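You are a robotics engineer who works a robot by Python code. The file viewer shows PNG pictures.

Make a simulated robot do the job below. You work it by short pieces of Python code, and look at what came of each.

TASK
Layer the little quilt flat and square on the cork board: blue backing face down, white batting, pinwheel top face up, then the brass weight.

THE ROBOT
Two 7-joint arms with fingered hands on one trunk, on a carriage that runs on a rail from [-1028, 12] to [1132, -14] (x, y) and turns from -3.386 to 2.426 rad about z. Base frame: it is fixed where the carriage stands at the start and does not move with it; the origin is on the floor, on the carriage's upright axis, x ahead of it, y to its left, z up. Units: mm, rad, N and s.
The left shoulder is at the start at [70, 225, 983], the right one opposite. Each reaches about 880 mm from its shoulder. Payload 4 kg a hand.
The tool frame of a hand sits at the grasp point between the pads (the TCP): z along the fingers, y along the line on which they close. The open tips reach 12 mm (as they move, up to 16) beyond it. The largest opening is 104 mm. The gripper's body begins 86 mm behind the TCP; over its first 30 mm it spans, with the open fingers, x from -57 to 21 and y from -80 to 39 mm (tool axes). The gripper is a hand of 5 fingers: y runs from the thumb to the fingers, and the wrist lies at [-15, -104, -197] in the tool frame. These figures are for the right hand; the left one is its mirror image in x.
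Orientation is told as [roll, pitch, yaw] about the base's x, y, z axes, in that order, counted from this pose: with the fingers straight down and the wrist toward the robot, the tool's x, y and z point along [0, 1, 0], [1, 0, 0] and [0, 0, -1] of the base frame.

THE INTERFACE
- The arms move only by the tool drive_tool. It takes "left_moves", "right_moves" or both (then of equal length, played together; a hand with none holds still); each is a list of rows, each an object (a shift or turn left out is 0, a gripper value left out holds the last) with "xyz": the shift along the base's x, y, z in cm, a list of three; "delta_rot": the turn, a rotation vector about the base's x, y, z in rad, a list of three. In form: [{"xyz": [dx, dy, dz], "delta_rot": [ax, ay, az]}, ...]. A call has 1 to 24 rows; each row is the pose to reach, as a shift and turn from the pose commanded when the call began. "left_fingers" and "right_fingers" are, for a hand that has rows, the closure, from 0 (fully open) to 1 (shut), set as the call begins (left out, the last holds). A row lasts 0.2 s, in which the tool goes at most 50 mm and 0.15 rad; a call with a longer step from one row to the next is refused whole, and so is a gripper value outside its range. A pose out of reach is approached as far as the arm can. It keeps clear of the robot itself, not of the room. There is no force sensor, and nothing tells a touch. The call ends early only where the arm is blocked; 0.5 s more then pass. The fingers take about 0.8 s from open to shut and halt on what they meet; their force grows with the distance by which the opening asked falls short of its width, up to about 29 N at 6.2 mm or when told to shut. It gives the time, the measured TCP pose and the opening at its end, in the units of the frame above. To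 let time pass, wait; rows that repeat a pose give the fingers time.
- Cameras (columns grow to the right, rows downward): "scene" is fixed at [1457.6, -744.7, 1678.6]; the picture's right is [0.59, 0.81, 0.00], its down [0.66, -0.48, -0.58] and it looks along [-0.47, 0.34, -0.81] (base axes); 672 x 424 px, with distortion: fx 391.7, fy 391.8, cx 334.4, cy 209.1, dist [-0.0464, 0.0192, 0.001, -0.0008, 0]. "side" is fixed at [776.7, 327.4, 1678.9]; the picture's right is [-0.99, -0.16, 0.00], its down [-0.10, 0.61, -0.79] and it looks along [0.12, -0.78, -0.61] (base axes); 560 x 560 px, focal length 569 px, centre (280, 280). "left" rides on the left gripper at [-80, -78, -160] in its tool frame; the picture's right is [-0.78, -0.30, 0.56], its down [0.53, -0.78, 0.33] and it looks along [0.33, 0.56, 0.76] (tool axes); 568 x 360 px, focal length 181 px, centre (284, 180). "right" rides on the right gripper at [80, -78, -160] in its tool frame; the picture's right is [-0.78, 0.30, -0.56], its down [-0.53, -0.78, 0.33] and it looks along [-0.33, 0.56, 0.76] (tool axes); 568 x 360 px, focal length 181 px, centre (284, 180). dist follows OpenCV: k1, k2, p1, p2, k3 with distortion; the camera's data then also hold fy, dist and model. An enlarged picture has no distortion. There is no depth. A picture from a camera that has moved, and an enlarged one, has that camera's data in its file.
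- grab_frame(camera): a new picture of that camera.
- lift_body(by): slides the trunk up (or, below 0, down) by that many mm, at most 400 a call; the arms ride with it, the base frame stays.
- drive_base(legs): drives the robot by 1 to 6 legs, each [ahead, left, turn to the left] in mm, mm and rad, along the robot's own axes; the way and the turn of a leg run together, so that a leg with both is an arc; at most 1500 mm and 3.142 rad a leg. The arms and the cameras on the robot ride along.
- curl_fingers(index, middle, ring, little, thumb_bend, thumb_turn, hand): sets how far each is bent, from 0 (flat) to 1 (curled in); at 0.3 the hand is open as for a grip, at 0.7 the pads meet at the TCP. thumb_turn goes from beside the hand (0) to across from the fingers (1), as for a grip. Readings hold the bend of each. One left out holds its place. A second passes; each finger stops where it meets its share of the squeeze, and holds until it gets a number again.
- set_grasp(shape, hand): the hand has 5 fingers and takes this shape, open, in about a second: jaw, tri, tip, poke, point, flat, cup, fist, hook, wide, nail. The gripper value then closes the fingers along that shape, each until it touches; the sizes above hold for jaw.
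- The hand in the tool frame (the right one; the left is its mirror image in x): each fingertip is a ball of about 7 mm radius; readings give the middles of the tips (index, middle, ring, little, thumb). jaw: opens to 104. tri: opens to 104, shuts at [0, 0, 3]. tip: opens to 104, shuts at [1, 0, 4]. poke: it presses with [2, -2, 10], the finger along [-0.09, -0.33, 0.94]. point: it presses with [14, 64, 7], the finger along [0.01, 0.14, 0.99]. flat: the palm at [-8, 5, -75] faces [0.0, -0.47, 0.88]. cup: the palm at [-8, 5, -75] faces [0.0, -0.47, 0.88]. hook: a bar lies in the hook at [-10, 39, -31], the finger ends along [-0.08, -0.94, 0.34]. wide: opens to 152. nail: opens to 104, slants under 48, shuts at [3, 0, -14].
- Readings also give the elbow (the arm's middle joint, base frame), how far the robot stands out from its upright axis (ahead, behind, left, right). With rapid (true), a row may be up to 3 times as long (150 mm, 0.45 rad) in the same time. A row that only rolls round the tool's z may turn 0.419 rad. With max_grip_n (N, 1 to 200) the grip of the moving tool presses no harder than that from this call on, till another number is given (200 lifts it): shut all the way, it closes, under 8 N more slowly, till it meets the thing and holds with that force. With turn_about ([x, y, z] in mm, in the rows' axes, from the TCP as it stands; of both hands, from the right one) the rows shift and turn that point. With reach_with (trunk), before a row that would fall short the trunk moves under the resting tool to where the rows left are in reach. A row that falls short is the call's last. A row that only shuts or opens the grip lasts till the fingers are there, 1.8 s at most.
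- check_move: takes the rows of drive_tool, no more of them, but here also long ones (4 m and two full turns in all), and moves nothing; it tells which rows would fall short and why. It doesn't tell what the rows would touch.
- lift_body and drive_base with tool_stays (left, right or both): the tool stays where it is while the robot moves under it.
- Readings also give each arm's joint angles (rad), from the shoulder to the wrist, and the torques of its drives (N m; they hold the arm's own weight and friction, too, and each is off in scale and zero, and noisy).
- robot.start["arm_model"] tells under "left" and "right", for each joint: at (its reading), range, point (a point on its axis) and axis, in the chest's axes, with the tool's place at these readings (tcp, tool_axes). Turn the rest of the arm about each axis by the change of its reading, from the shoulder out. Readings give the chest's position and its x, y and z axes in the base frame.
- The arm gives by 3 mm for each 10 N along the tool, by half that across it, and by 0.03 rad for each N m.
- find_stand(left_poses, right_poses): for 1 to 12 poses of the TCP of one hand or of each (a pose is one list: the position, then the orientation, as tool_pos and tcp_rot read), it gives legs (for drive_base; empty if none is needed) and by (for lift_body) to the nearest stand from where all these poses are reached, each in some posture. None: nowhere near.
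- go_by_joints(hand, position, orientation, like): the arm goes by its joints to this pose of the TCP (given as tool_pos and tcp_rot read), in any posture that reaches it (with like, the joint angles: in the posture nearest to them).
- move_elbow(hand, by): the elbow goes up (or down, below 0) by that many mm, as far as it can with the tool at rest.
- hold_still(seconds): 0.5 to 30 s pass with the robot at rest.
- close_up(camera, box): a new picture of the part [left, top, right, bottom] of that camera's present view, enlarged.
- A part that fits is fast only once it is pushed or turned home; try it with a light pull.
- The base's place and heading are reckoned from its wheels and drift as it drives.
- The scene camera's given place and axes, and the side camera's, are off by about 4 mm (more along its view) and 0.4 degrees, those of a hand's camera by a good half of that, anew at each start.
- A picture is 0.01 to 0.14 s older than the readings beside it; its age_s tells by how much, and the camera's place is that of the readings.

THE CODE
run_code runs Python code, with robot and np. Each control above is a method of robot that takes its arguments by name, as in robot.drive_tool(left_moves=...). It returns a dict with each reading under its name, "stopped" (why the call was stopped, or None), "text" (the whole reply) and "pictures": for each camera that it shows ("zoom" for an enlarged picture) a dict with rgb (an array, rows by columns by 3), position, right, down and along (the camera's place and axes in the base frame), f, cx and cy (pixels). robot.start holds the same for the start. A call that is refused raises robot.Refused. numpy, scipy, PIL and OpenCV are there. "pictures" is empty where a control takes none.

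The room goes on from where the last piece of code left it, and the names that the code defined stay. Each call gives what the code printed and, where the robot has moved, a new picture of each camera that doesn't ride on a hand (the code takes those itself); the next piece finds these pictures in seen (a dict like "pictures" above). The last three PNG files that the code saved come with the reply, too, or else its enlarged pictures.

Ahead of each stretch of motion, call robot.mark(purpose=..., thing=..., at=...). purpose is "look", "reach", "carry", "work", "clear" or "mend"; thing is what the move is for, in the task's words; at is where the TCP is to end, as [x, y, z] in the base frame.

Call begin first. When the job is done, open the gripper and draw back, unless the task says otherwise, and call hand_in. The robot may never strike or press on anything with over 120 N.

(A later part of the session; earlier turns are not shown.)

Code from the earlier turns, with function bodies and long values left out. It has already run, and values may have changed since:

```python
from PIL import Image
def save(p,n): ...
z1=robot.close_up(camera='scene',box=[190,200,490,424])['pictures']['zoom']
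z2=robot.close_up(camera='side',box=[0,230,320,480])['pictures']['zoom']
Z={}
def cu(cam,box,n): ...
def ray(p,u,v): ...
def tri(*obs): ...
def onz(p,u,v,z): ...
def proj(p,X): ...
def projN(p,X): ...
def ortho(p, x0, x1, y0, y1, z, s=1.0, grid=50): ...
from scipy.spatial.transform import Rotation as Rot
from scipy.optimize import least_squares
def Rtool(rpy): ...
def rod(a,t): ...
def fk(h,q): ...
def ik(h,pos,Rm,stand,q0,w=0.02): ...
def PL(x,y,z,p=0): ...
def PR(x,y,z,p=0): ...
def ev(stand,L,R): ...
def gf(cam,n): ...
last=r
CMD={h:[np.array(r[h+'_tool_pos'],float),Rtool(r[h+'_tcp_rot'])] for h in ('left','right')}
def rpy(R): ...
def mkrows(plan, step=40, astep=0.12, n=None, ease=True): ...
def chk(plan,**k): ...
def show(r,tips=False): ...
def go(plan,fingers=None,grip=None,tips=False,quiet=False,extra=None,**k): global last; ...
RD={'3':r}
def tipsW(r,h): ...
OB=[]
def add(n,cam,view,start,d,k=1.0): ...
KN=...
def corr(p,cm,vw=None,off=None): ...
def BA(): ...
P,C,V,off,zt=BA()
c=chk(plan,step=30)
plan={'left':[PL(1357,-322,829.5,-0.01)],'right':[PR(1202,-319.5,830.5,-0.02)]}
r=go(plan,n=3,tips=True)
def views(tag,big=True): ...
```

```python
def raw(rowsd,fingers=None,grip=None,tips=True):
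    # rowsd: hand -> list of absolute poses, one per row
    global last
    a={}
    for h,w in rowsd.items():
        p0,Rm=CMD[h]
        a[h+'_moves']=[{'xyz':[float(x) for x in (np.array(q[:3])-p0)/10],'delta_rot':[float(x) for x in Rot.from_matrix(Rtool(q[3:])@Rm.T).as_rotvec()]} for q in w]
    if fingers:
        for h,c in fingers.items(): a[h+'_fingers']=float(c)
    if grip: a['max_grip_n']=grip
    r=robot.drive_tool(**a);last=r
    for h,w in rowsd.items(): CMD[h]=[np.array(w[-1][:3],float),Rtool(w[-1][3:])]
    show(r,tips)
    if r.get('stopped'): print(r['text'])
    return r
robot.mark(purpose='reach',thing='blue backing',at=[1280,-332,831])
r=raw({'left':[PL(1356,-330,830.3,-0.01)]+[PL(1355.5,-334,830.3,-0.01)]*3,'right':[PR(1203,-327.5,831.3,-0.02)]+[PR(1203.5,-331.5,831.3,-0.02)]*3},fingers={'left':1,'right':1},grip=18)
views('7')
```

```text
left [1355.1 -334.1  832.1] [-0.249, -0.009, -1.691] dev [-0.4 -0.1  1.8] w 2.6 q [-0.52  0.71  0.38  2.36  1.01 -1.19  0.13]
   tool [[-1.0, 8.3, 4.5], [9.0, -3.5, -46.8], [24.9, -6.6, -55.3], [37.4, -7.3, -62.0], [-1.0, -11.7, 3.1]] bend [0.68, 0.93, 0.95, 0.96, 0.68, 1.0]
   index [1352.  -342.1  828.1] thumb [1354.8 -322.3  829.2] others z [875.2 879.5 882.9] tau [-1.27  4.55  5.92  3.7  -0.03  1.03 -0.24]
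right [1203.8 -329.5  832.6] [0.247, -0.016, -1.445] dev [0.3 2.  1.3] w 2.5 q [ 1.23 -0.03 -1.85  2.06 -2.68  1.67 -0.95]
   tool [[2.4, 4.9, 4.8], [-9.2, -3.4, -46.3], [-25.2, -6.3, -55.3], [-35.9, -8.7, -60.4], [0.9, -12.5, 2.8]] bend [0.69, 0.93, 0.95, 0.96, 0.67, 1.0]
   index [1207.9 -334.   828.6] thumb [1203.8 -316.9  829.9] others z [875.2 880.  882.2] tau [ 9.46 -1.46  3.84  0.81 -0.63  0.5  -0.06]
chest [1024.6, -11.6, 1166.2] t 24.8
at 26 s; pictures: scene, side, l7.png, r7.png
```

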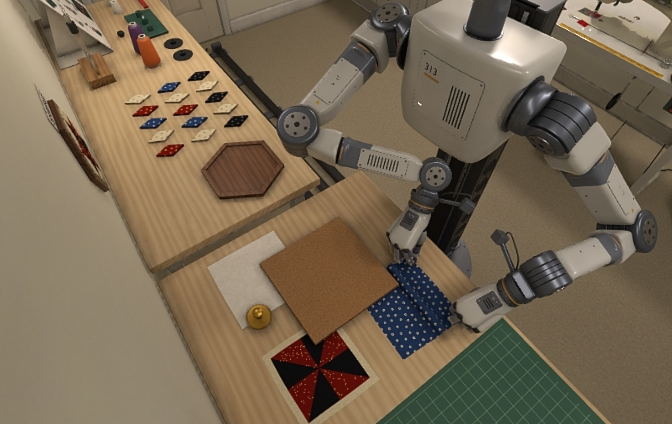

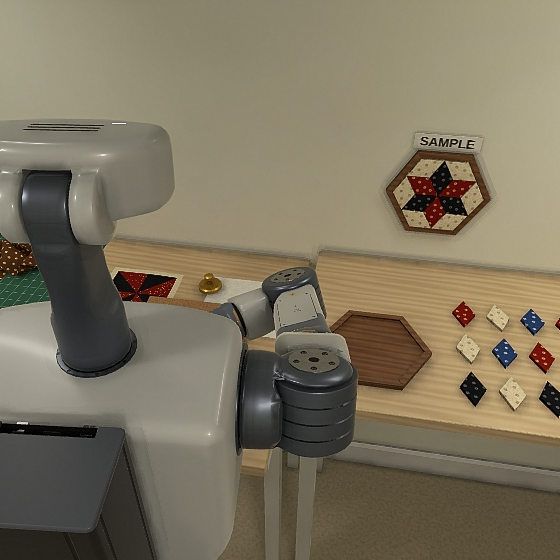

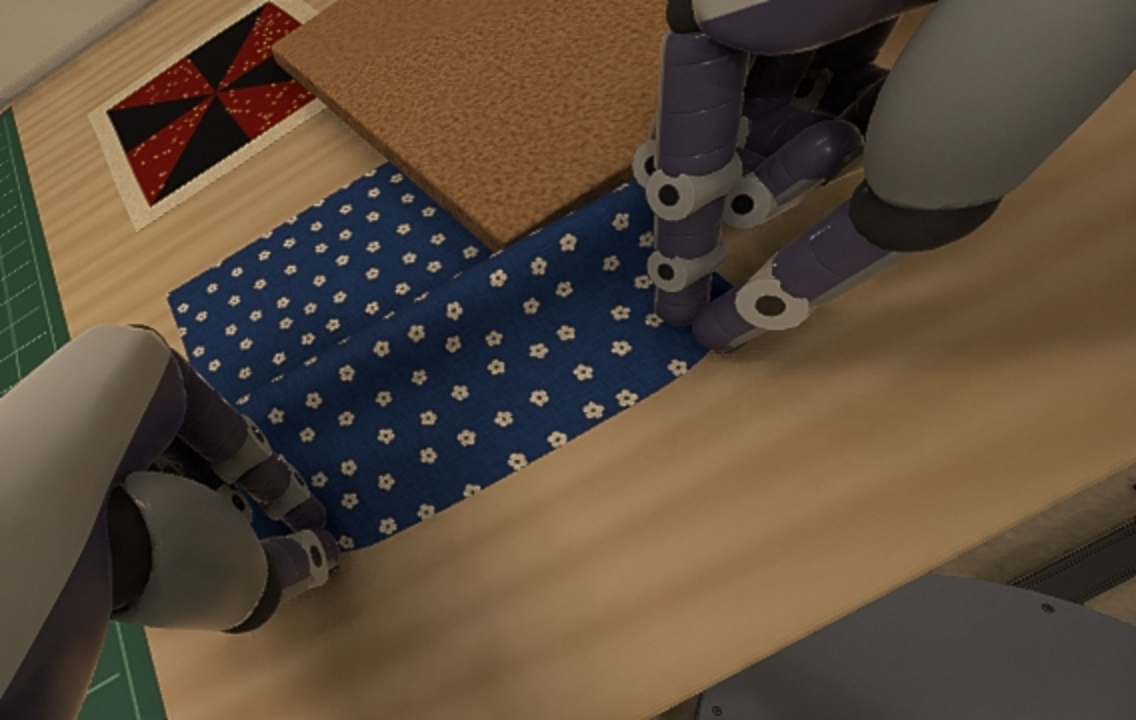

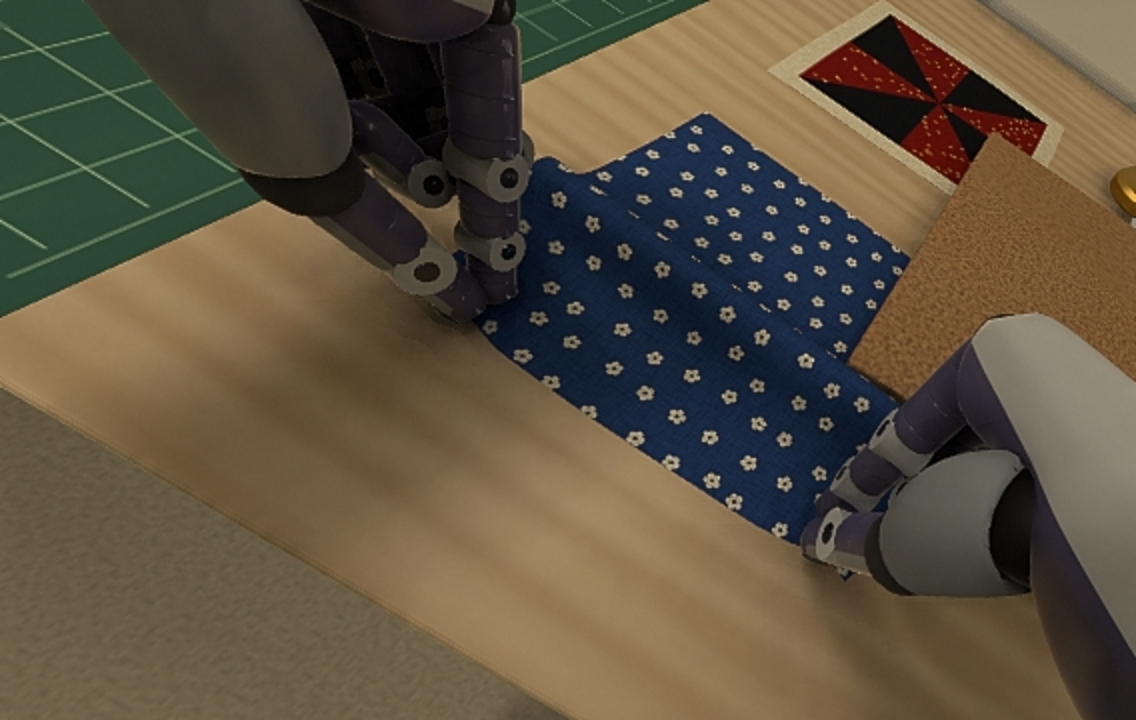

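```python
print(Z['l7']['f'],Z['l7']['cx'],Z['l7']['cy'])
def zoomat(cam,X,n,half=30):
    p=robot.grab_frame(camera=cam)['pictures'][cam];u,v=proj(p,X)
    Hh,Ww=p['rgb'].shape[:2];hw=half*Ww/Hh
    u=np.clip(u,hw,Ww-hw);v=np.clip(v,half,Hh-half)
    z=cu(cam,[int(u-hw),int(v-half),int(u+hw),int(v+half)],n);return z
def sheet(names,out,cols=2,k=1):
    ims=[np.asarray(Z[n]['rgb']) if isinstance(n,str) else n for n in names]
    h=max(i.shape[0] for i in ims);w=max(i.shape[1] for i in ims);rows=-(-len(ims)//cols)
    S=np.zeros((rows*h,cols*w,3),np.uint8)
    for j,i in enumerate(ims): S[(j//cols)*h:(j//cols)*h+i.shape[0],(j%cols)*w:(j%cols)*w+i.shape[1]]=i
    S=(255*(S/255.)**0.75).astype(np.uint8)
    Image.fromarray(S).resize((int(S.shape[1]*k),int(S.shape[0]*k)),Image.BICUBIC).save(out)
def pinchviews(out='pv.png',half=30):
    import os
    for cam in('left','right'):
        for h in('left','right'): zoomat(cam,last[h+'_tool_pos'],'p'+cam[0]+h[0],half);os.remove('p'+cam[0]+h[0]+'.png')
    sheet(['pll','plr','prl','prr'],out,k=1.3)
pinchviews()
```

```text
271.3 142.0 210.0
at 30 s; pictures: pv.png
```

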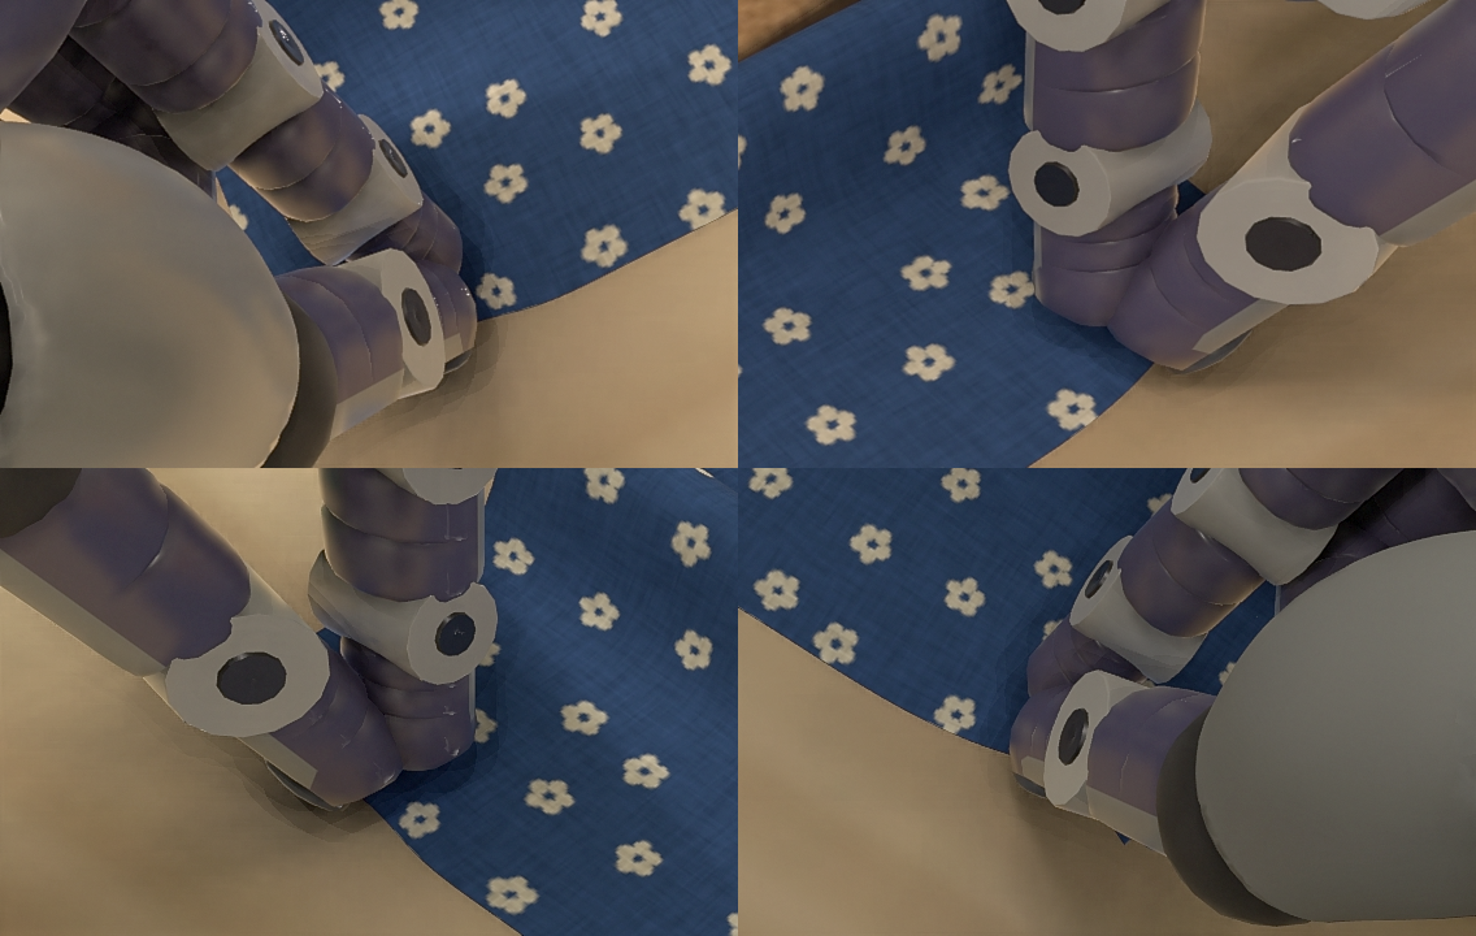

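```python
robot.mark(purpose='mend',thing='blue backing',at=[1280,-322,831])
r=raw({'left':[PL(1356,-328,830.5,-0.01),PL(1356.5,-323.5,830.3,-0.005),PL(1356.5,-323.5,829.5,0.02),PL(1356.5,-323.5,829,0.035)],
       'right':[PR(1203,-326,831.5,-0.02),PR(1202.5,-322,831.3,-0.01),PR(1202.5,-322,830.7,0.02),PR(1202.5,-322,830.2,0.033)]},fingers={'left':0.65,'right':0.65})
pinchviews(half=45)
```

```text
left [1356.1 -323.6  832.5] [-0.248, 0.03, -1.695] dev [-0.4 -0.1  3.5] w 40.3 q [-0.54  0.72  0.39  2.37  1.02 -1.22  0.14]
   tool [[-0.2, 25.0, 2.8], [9.0, -3.5, -46.8], [24.9, -6.6, -55.3], [36.6, -8.9, -61.9], [-0.2, -26.7, 3.8]] bend [0.56, 0.93, 0.95, 0.96, 0.54, 1.0]
   index [1352.1 -348.2  829.1] thumb [1358.3 -296.9  829.7] others z [875.7 880.2 883.8] tau [-1.37  5.04  5.37  2.73 -0.49  0.67 -0.25]
right [1202.8 -319.9  832.2] [0.255, 0.024, -1.445] dev [0.3 2.1 2. ] w 42.6 q [ 1.19 -0.02 -1.83  2.06 -2.67  1.68 -0.97]
   tool [[0.2, 25.8, 3.0], [-9.2, -3.4, -46.3], [-24.6, -6.6, -55.8], [-36.2, -8.0, -62.3], [-0.6, -29.3, 3.0]] bend [0.55, 0.93, 0.95, 0.96, 0.54, 1.0]
   index [1207.  -345.3  828.7] thumb [1199.3 -290.7  829.8] others z [874.8 880.1 883.5] tau [ 9.59 -0.92  3.52  1.56 -0.25  0.55 -0.04]
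chest [1023.5, -10.2, 1170.0] t 32.2
at 32 s; pictures: scene, side, pv.png
```

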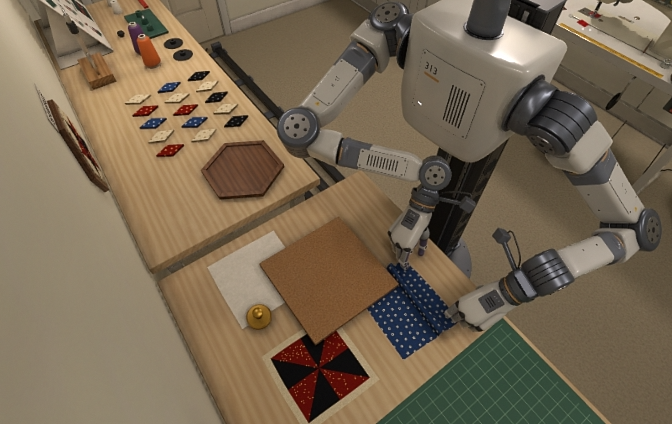

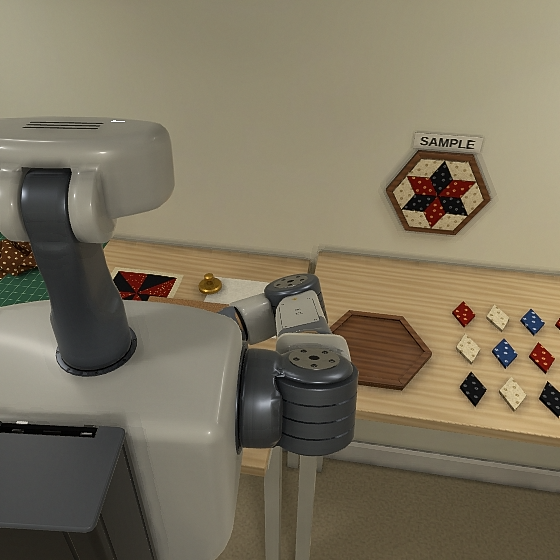

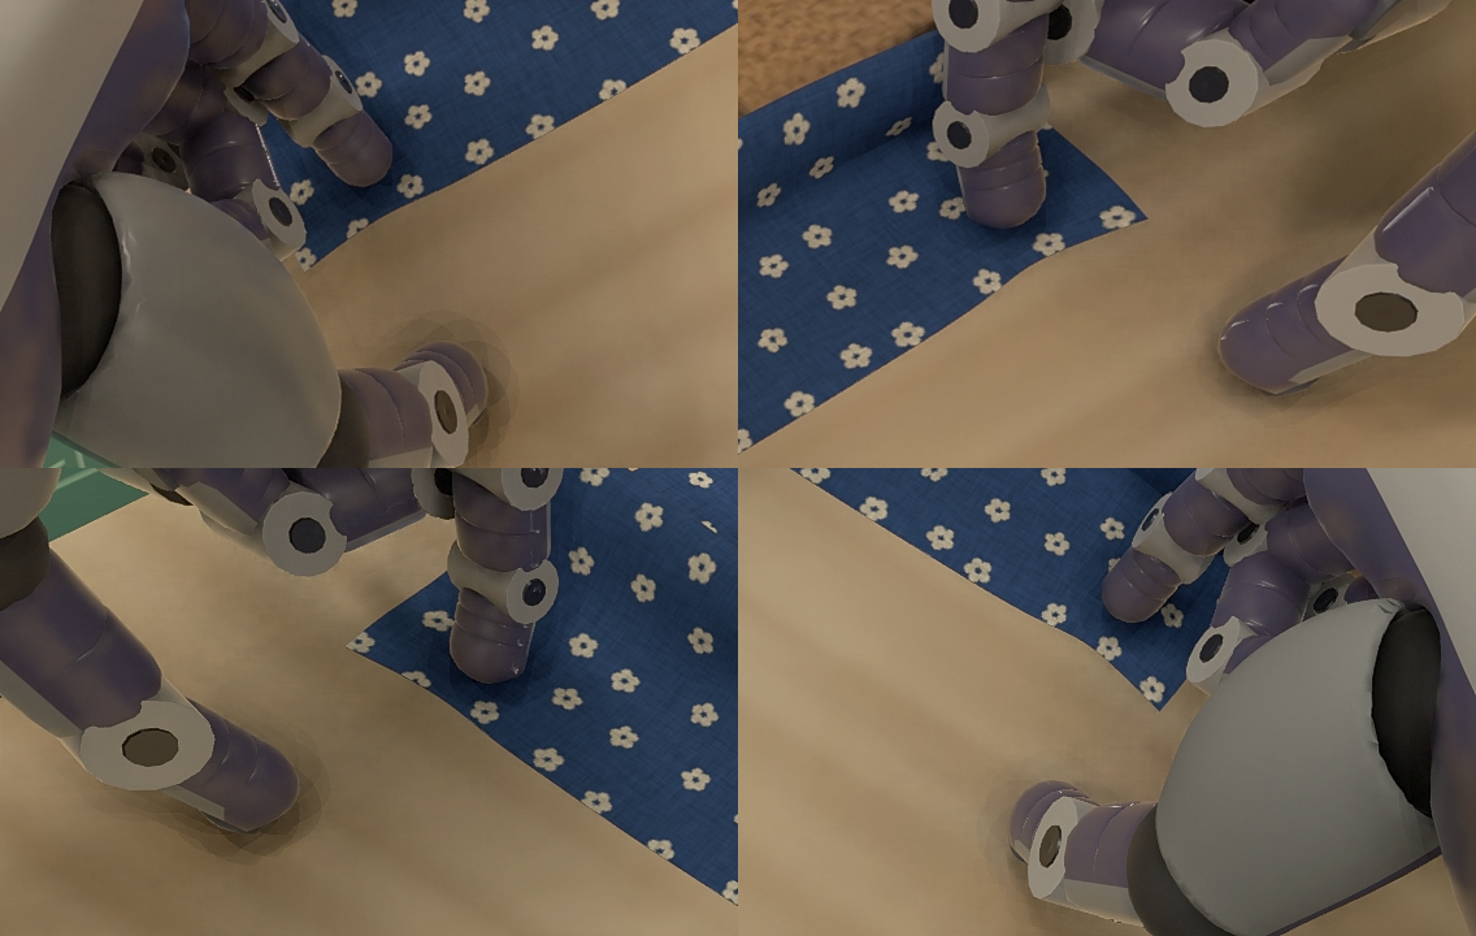

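```python
robot.mark(purpose='mend',thing='blue backing',at=[1280,-318,836])
pl,pr=0.035,0.033
ys=[-10,-24,-35,-37,-34,-20,-6,0]; zs=[0.5,0.5,0.5,2,8,10,9,8]
r=raw({'left':[PL(1356.5,-323.5-y,829+z,pl) for y,z in zip(ys[:-2],zs)]+[PL(1356.5,-316,838,pl),PL(1356.5,-320,837.5,pl)],
       'right':[PR(1202.5,-322-y,830.2+z,pr) for y,z in zip(ys[:-2],zs)]+[PR(1202.5,-314,839,pr),PR(1202.5,-318.5,838.7,pr)]})
def cc(p,cam): return corr(p,C[cam],None,off if cam in('scene','side') else None)
def orthoH(cam,x0,x1,y0,y1,z,s=2,grid=50):
    p=robot.grab_frame(camera=cam)['pictures'][cam]
    U,Vv=projN(p,np.array([[x,y,z] for x in(x0,x1) for y in(y0,y1)],float));Hh,Ww=p['rgb'].shape[:2]
    box=[int(max(0,U.min()-3)),int(max(0,Vv.min()-3)),int(min(Ww,U.max()+3)),int(min(Hh,Vv.max()+3))]
    q=robot.close_up(camera=cam,box=box)['pictures']['zoom']
    return ortho(cc(q,cam),x0,x1,y0,y1,z,s,grid)
sheet([orthoH(c,1150,1410,-510,-250,822,2.5,25) for c in('left','right')],'o.png')
```

```text
left [1355.6 -319.1  839.7] [-0.248, 0.035, -1.695] dev [-0.9  0.9  2.2] w 38.6 q [-0.55  0.74  0.42  2.39  1.04 -1.23  0.16]
   tool [[-1.1, 24.8, 3.0], [9.0, -3.5, -46.8], [24.9, -6.6, -55.3], [36.6, -8.9, -61.9], [-0.2, -26.7, 3.8]] bend [0.56, 0.93, 0.95, 0.96, 0.56, 1.0]
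   index [1350.8 -343.4  836.2] thumb [1357.8 -292.4  837. ] others z [883.  887.4 891. ] tau [-0.73  4.9   6.15  3.96 -0.01  1.23 -0.21]
right [1203.1 -316.6  837.5] [0.251, 0.03, -1.445] dev [ 0.6  1.9 -1.2] w 36.9 q [ 1.16 -0.02 -1.79  2.08 -2.67  1.72 -1.  ]
   tool [[-0.2, 25.2, 3.7], [-9.2, -3.4, -46.3], [-24.6, -6.6, -55.8], [-36.2, -8.0, -62.3], [-0.9, -25.9, 2.5]] bend [0.56, 0.93, 0.95, 0.96, 0.56, 1.0]
   index [1207.  -341.4  833.1] thumb [1199.6 -290.9  835.6] others z [880.1 885.6 889.1] tau [10.22 -2.56  5.9   2.48 -0.67  0.23 -0.05]
chest [1025.4, -12.2, 1167.5] t 34.3
at 34 s; pictures: scene, side, o.png
```

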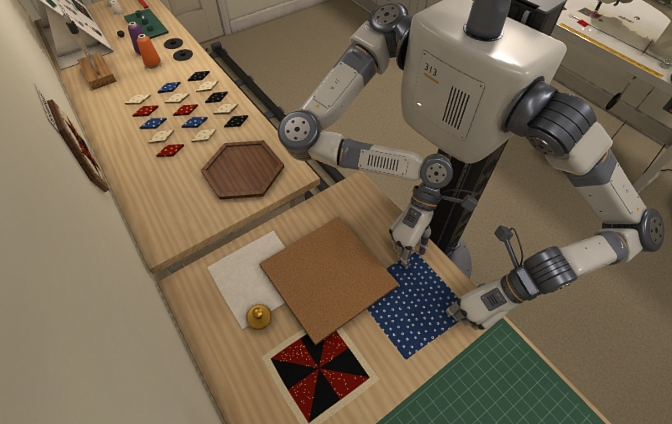

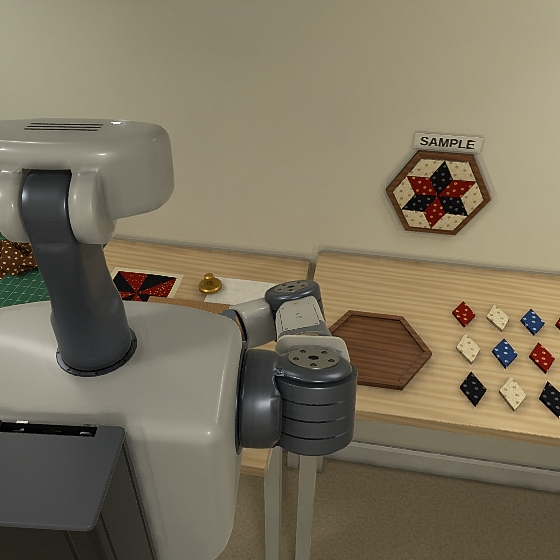

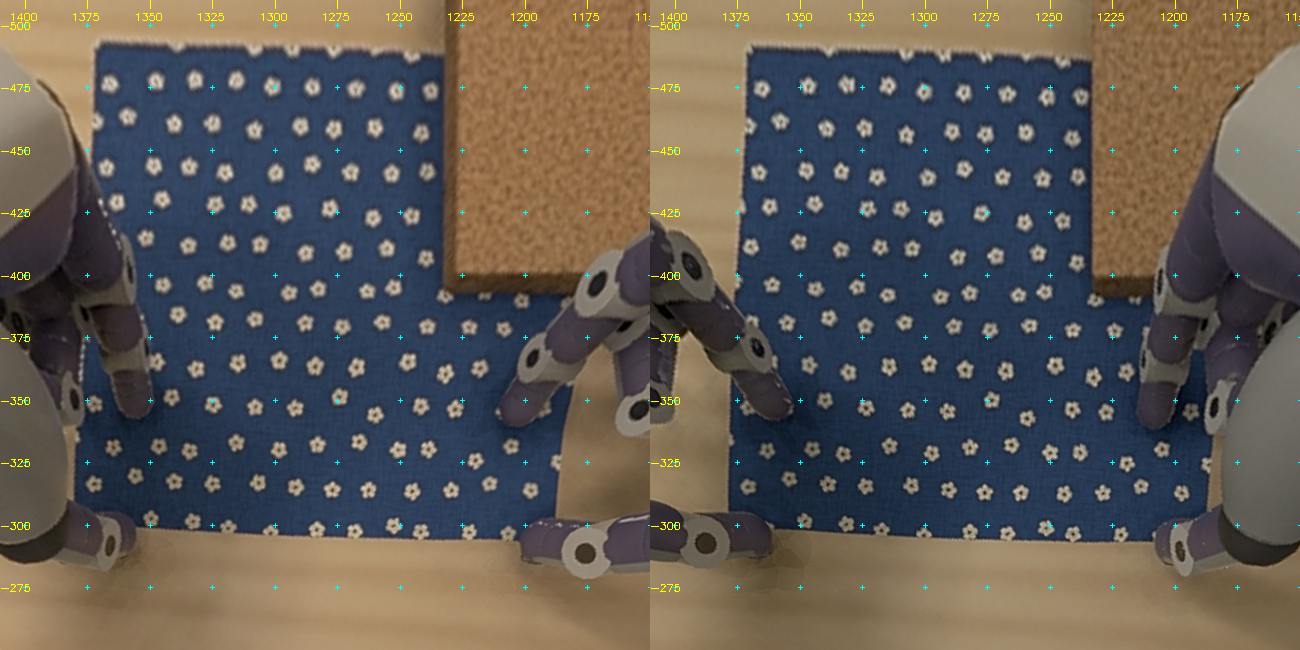

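```python
robot.mark(purpose='reach',thing='blue backing',at=[1280,-332,831])
r=go({'left':[PL(1356.5,-321.5,829,pl)],'right':[PR(1202.5,-319.5,830.2,pr)]},n=2,tips=True)
r=raw({'left':[PL(1356,-327.5,829,pl)]*2,'right':[PR(1203,-325.5,830.2,pr)]*2},fingers={'left':0.82,'right':0.82})
pinchviews(half=45)
```

```text
left [1356.2 -320.5  832.2] [-0.248, 0.027, -1.694] dev [-0.3  1.   3.2] w 36.6 q [-0.55  0.73  0.4   2.38  1.03 -1.22  0.15]
   tool [[-1.7, 23.9, 3.5], [9.0, -3.5, -46.8], [24.9, -6.6, -55.3], [36.6, -8.9, -61.9], [-0.2, -26.7, 3.8]] bend [0.57, 0.93, 0.95, 0.96, 0.56, 1.0]
   index [1350.8 -343.8  828.6] thumb [1358.4 -293.8  829.3] others z [875.4 879.9 883.4] tau [-2.1   4.93  5.93  2.8  -0.36  0.69 -0.28]
right [1203.1 -319.1  832.5] [0.255, 0.022, -1.45] dev [0.6 0.4 2.3] w 37.4 q [ 1.22 -0.03 -1.84  2.07 -2.65  1.67 -0.94]
   tool [[0.7, 23.6, 3.0], [-9.2, -3.4, -46.3], [-24.6, -6.6, -55.8], [-36.2, -8.0, -62.3], [-0.9, -25.9, 2.5]] bend [0.57, 0.93, 0.95, 0.96, 0.56, 1.0]
   index [1207.4 -342.3  829.3] thumb [1199.7 -293.4  830.4] others z [875.  880.4 883.8] tau [ 8.77 -1.73  2.71  1.85  0.45  0.48 -0.11]
chest [1025.4, -11.7, 1166.7] t 35.2
left [1355.3 -327.3  829.3] [-0.246, 0.031, -1.694] dev [-0.7  0.2  0.3] w 17.9 q [-0.53  0.74  0.38  2.36  1.02 -1.22  0.16]
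   tool [[-3.0, 3.7, -0.2], [8.8, -4.5, -50.4], [25.3, -7.4, -58.1], [36.9, -7.6, -63.3], [-0.6, -5.9, -1.2]] bend [0.72, 0.95, 0.97, 0.98, 0.65, 1.0]
   index [1352.  -330.6  830.1] thumb [1355.7 -321.5  830.8] others z [876.2 879.7 881.9] tau [-0.81  4.74  6.08  3.96  0.06  1.07 -0.17]
right [1203.8 -325.1  828.9] [0.252, 0.031, -1.445] dev [ 0.8  0.4 -1.3] w 20.1 q [ 1.23 -0.02 -1.84  2.06 -2.64  1.65 -0.95]
   tool [[2.1, 5.3, -0.2], [-8.0, -3.9, -50.0], [-24.9, -6.8, -58.6], [-36.6, -7.7, -64.9], [0.8, -5.6, -1.1]] bend [0.72, 0.95, 0.97, 0.98, 0.65, 1.0]
   index [1206.4 -330.1  829.5] thumb [1203.6 -319.5  830.3] others z [875.4 879.6 882.8] tau [10.15 -2.19  5.7   2.27 -0.76  0.21 -0.03]
chest [1025.3, -12.1, 1166.0] t 36.3
at 36 s; pictures: scene, side, pv.png
```

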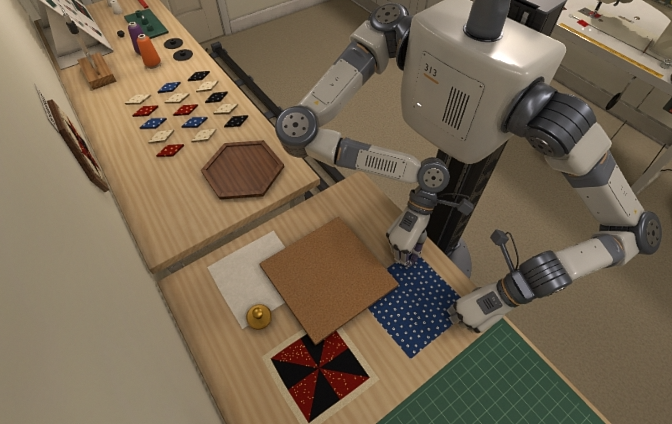

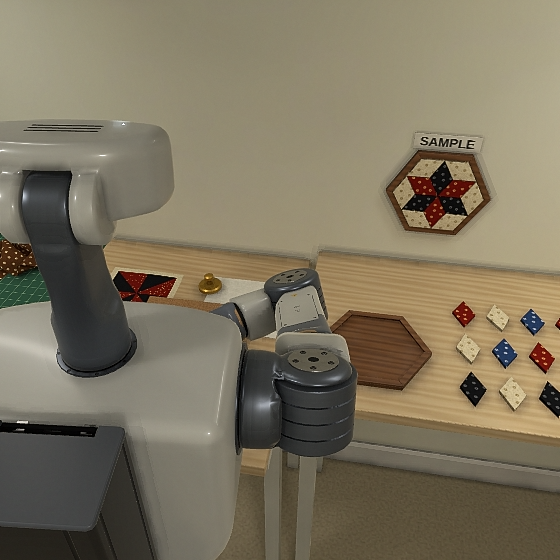

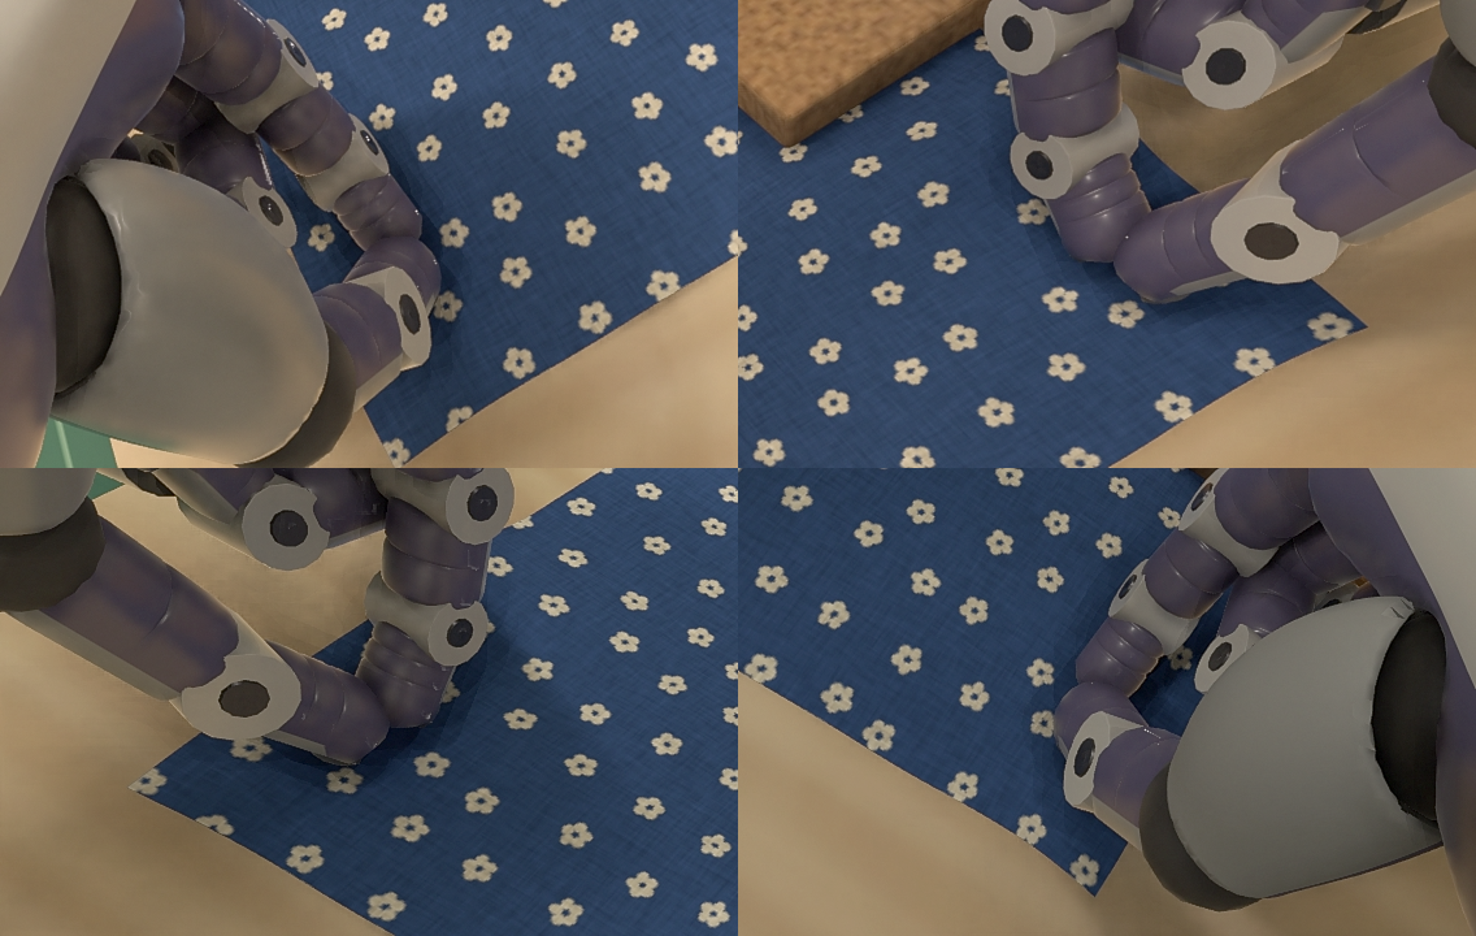

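```python
print(last['text'])
sheet([orthoH(c,1150,1410,-510,-250,822,2.5,25) for c in('left','right')],'o.png')
```

```text
clock: 36.3
left_tool_pos: [1355.3, -327.3, 829.3]
left_tcp_rot: [-0.246, 0.031, -1.694]
left_gripper_width: 17.9
left_shape: tip
left_bend: [0.72, 0.95, 0.97, 0.98, 0.65, 1.0]
left_fingertips: [[-3.0, 3.7, -0.2], [8.8, -4.5, -50.4], [25.3, -7.4, -58.1], [36.9, -7.6, -63.3], [-0.6, -5.9, -1.2]]
left_joint angles: [-0.525, 0.737, 0.379, 2.363, 1.016, -1.216, 0.161]
left_joint torques: [-0.81, 4.74, 6.08, 3.96, 0.06, 1.07, -0.17]
left_elbow: [1476.3, 72.0, 943.4]
right_tool_pos: [1203.8, -325.1, 828.9]
right_tcp_rot: [0.252, 0.031, -1.445]
right_gripper_width: 20.1
right_shape: tip
right_bend: [0.72, 0.95, 0.97, 0.98, 0.65, 1.0]
right_fingertips: [[2.1, 5.3, -0.2], [-8.0, -3.9, -50.0], [-24.9, -6.8, -58.6], [-36.6, -7.7, -64.9], [0.8, -5.6, -1.1]]
right_joint angles: [1.225, -0.019, -1.841, 2.058, -2.641, 1.653, -0.951]
right_joint torques: [10.15, -2.19, 5.7, 2.27, -0.76, 0.21, -0.03]
right_elbow: [865.5, -418.1, 1042.4]
left joints allow a turn about the tool's z of: [3.665, -1.047]
right joints allow a turn about the tool's z of: [5.236, -2.793]
trunk travel left (down, up): [-663.0, 277.0]
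robot x, y, heading: [1024.3, -14.5, -1.469]
stands out: [466.0, 378.0, 536.0, 2273.0]
chest position: [1025.3, -12.1, 1166.0]
chest axes: [[0.0992, -0.9951, -0.0003], [0.9951, 0.0992, -0.0003], [0.0003, -0.0002, 1.0]]
at 36 s; pictures: o.png
```

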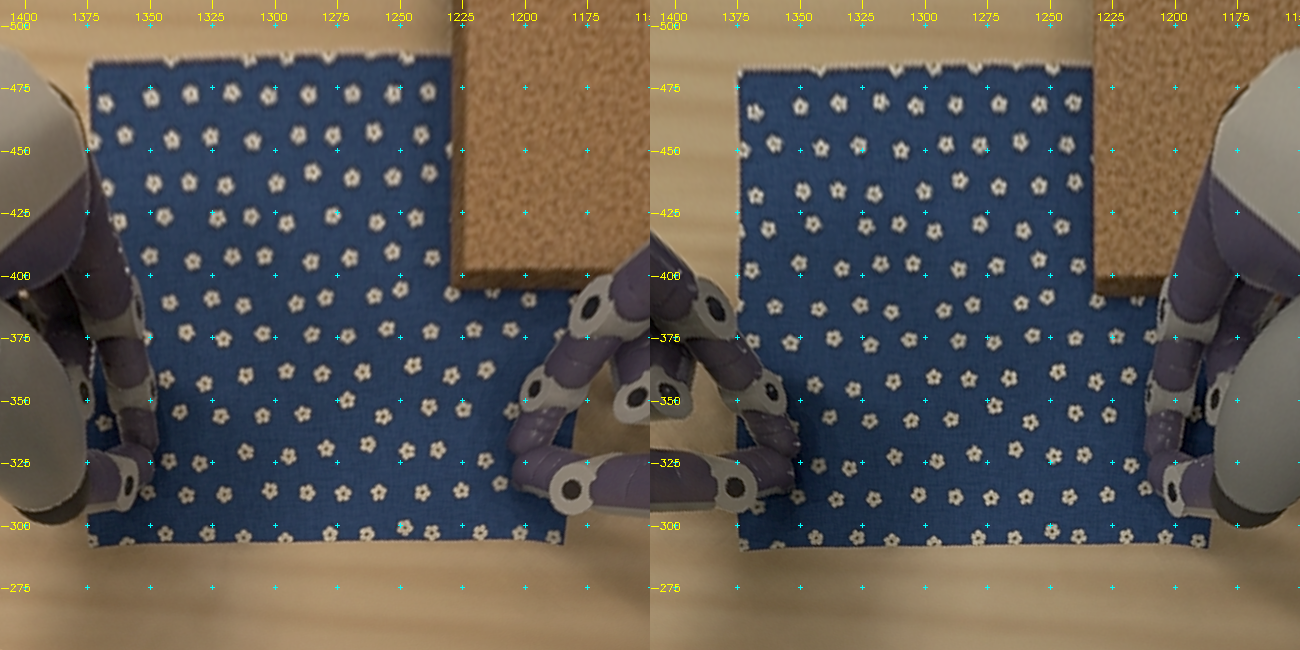

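```python
robot.mark(purpose='mend',thing='blue backing',at=[1280,-325,830])
r=raw({'left':[PL(1356,-326,837,pl)],'right':[PR(1203,-326,838,pr)]},tips=False)
r=raw({'left':[PL(1356,-324.5,838,0.03)]*2,'right':[PR(1202.5,-327,839,0.03)]*2},fingers={'left':0.68,'right':0.68})
r=go({'left':[PL(1356,-324.5,828.3,0.03)],'right':[PR(1202.5,-327,829.3,0.03)]},n=3,tips=True)
pinchviews(half=45)
```

```text
left [1355.  -325.1  838.4] [-0.246, 0.031, -1.694] dev [-1.   0.9  1.4] w 18.6 q [-0.52  0.75  0.39  2.38  1.03 -1.24  0.18]
right [1203.6 -324.7  837.3] [0.253, 0.031, -1.447] dev [ 0.6  1.3 -0.7] w 19.5 q [ 1.24 -0.02 -1.82  2.07 -2.62  1.66 -0.95]
chest [1024.8, -11.6, 1166.3] t 37.1
left [1356.1 -324.6  839.4] [-0.246, 0.031, -1.692] dev [ 0.1 -0.1  1.4] w 30.5 q [-0.53  0.75  0.4   2.38  1.03 -1.24  0.18]
   tool [[0.8, 23.3, 3.8], [9.3, -3.7, -47.1], [24.5, -7.2, -56.5], [36.1, -8.0, -62.2], [0.2, -24.4, 3.3]] bend [0.57, 0.93, 0.95, 0.96, 0.58, 1.0]
   index [1353.2 -347.6  834.8] thumb [1358.5 -300.2  836.9] others z [882.9 888.4 891.2] tau [-0.94  4.87  6.46  4.19  0.14  1.1  -0.22]
right [1203.  -326.1  837.7] [0.253, 0.031, -1.447] dev [ 0.5  0.9 -1.3] w 31.7 q [ 1.24 -0.02 -1.82  2.07 -2.62  1.66 -0.96]
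   tool [[0.4, 23.3, 3.3], [-8.3, -3.6, -46.5], [-24.5, -7.4, -55.0], [-35.7, -7.9, -62.7], [0.1, -23.9, 2.8]] bend [0.57, 0.93, 0.95, 0.96, 0.57, 1.0]
   index [1207.1 -349.   833.9] thumb [1200.8 -302.2  835.8] others z [880.7 885.  889.7] tau [10.79 -2.34  5.75  2.43 -0.8   0.31  0.  ]
chest [1024.9, -11.8, 1166.3] t 37.7
left [1354.1 -324.7  832.3] [-0.246, 0.022, -1.694] dev [-1.9 -0.2  4. ] w 31.7 q [-0.54  0.73  0.39  2.37  1.02 -1.21  0.15]
   tool [[0.8, 23.3, 3.8], [9.3, -3.7, -47.1], [24.5, -7.2, -56.5], [36.1, -8.0, -62.2], [0.2, -24.4, 3.3]] bend [0.57, 0.93, 0.95, 0.96, 0.58, 1.0]
   index [1351.1 -347.7  827.9] thumb [1356.5 -300.3  829.6] others z [875.8 881.3 884. ] tau [-3.41  4.02  4.95  1.99 -0.38  0.08 -0.36]
right [1202.3 -327.   831.8] [0.254, 0.019, -1.448] dev [-0.2  0.   2.5] w 33.7 q [ 1.23 -0.02 -1.84  2.06 -2.64  1.65 -0.95]
   tool [[0.4, 23.3, 3.3], [-8.3, -3.6, -46.5], [-24.5, -7.4, -55.0], [-35.7, -7.9, -62.7], [0.1, -24.5, 3.2]] bend [0.58, 0.93, 0.95, 0.96, 0.57, 1.0]
   index [1206.4 -349.9  828.3] thumb [1200.2 -302.5  829.2] others z [874.8 879.  883.7] tau [ 8.39 -1.93  2.33  1.92  0.57  0.33 -0.12]
chest [1024.0, -11.1, 1166.6] t 38.8
at 39 s; pictures: scene, side, pv.png
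```

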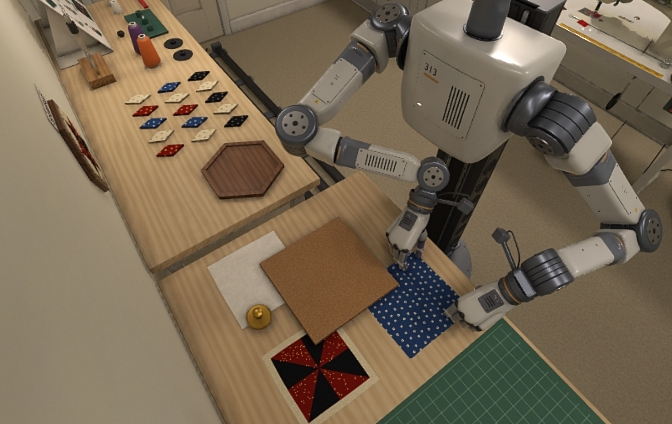

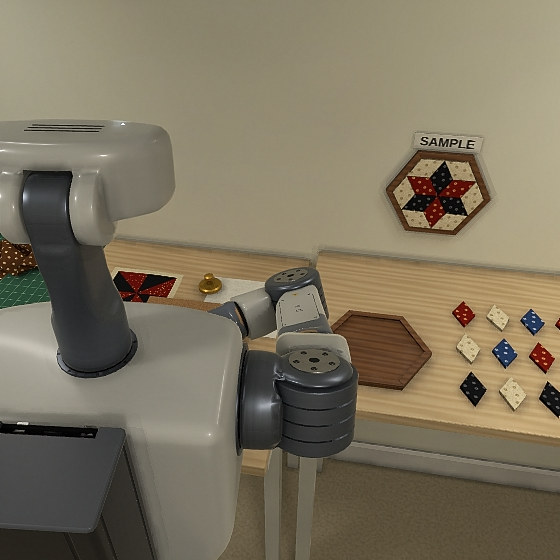

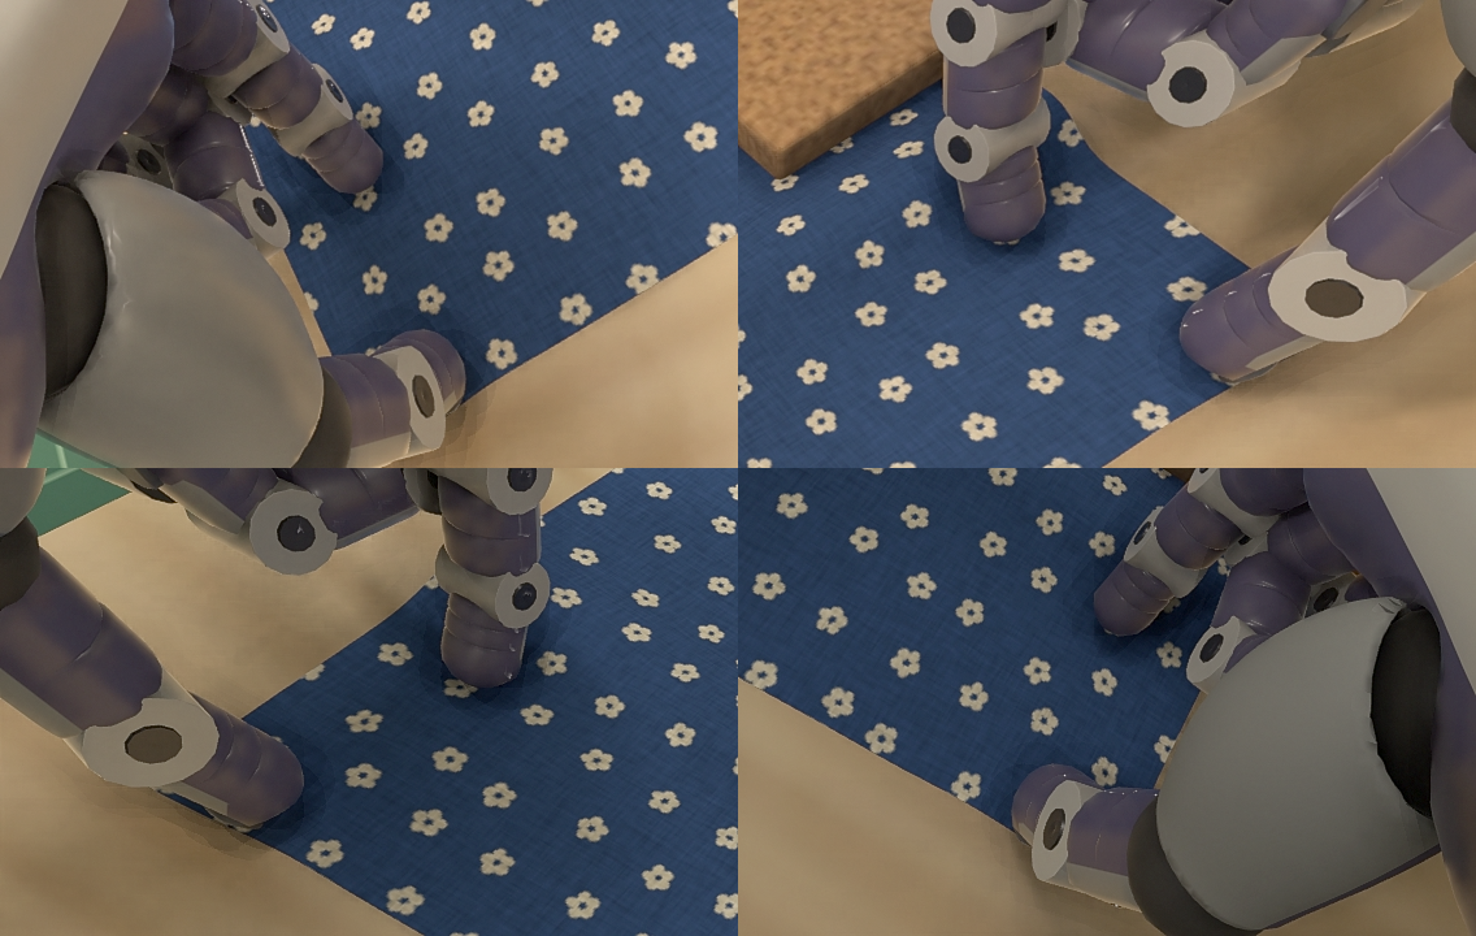

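```python
robot.mark(purpose='reach',thing='blue backing',at=[1280,-331,828])
r=raw({'left':[PL(1356,-327.5,826.8,0.03)]+[PL(1356,-330,826,0.03)]*3,'right':[PR(1202.5,-330,827.8,0.03)]+[PR(1202.5,-332,827,0.03)]*3},fingers={'left':1,'right':1},grip=20)
pinchviews(half=45)
```

```text
left [1353.  -330.9  833.5] [-0.245, 0.016, -1.692] dev [-3.  -0.9  7.5] w 0.0 q [-0.52  0.74  0.37  2.36  1.02 -1.21  0.16]
   tool [[-1.0, 10.4, 5.0], [9.3, -3.7, -47.1], [24.5, -7.2, -56.5], [36.1, -8.0, -62.2], [-0.6, -6.7, 2.4]] bend [0.65, 0.93, 0.95, 0.96, 0.72, 1.0]
   index [1349.6 -340.9  828.7] thumb [1352.7 -324.1  831.4] others z [877.  882.5 885.2] tau [-4.55  4.23  3.4   0.98 -0.4  -0.99 -0.36]
right [1202.4 -335.2  833.8] [0.257, 0.014, -1.449] dev [-0.1 -3.2  6.8] w 6.7 q [ 1.24 -0.01 -1.84  2.05 -2.65  1.64 -0.96]
   tool [[0.4, 14.1, 5.0], [-8.3, -3.6, -46.5], [-24.5, -7.4, -55.0], [-35.7, -7.9, -62.7], [0.3, -11.4, 2.4]] bend [0.63, 0.93, 0.95, 0.96, 0.68, 1.0]
   index [1205.8 -348.9  828.9] thumb [1201.9 -323.7  831.7] others z [876.7 880.9 885.5] tau [ 5.39 -2.22 -0.16  2.16  2.15 -0.22 -0.31]
chest [1023.5, -11.3, 1166.5] t 40.1
at 43 s; pictures: scene, side, pv.png
```

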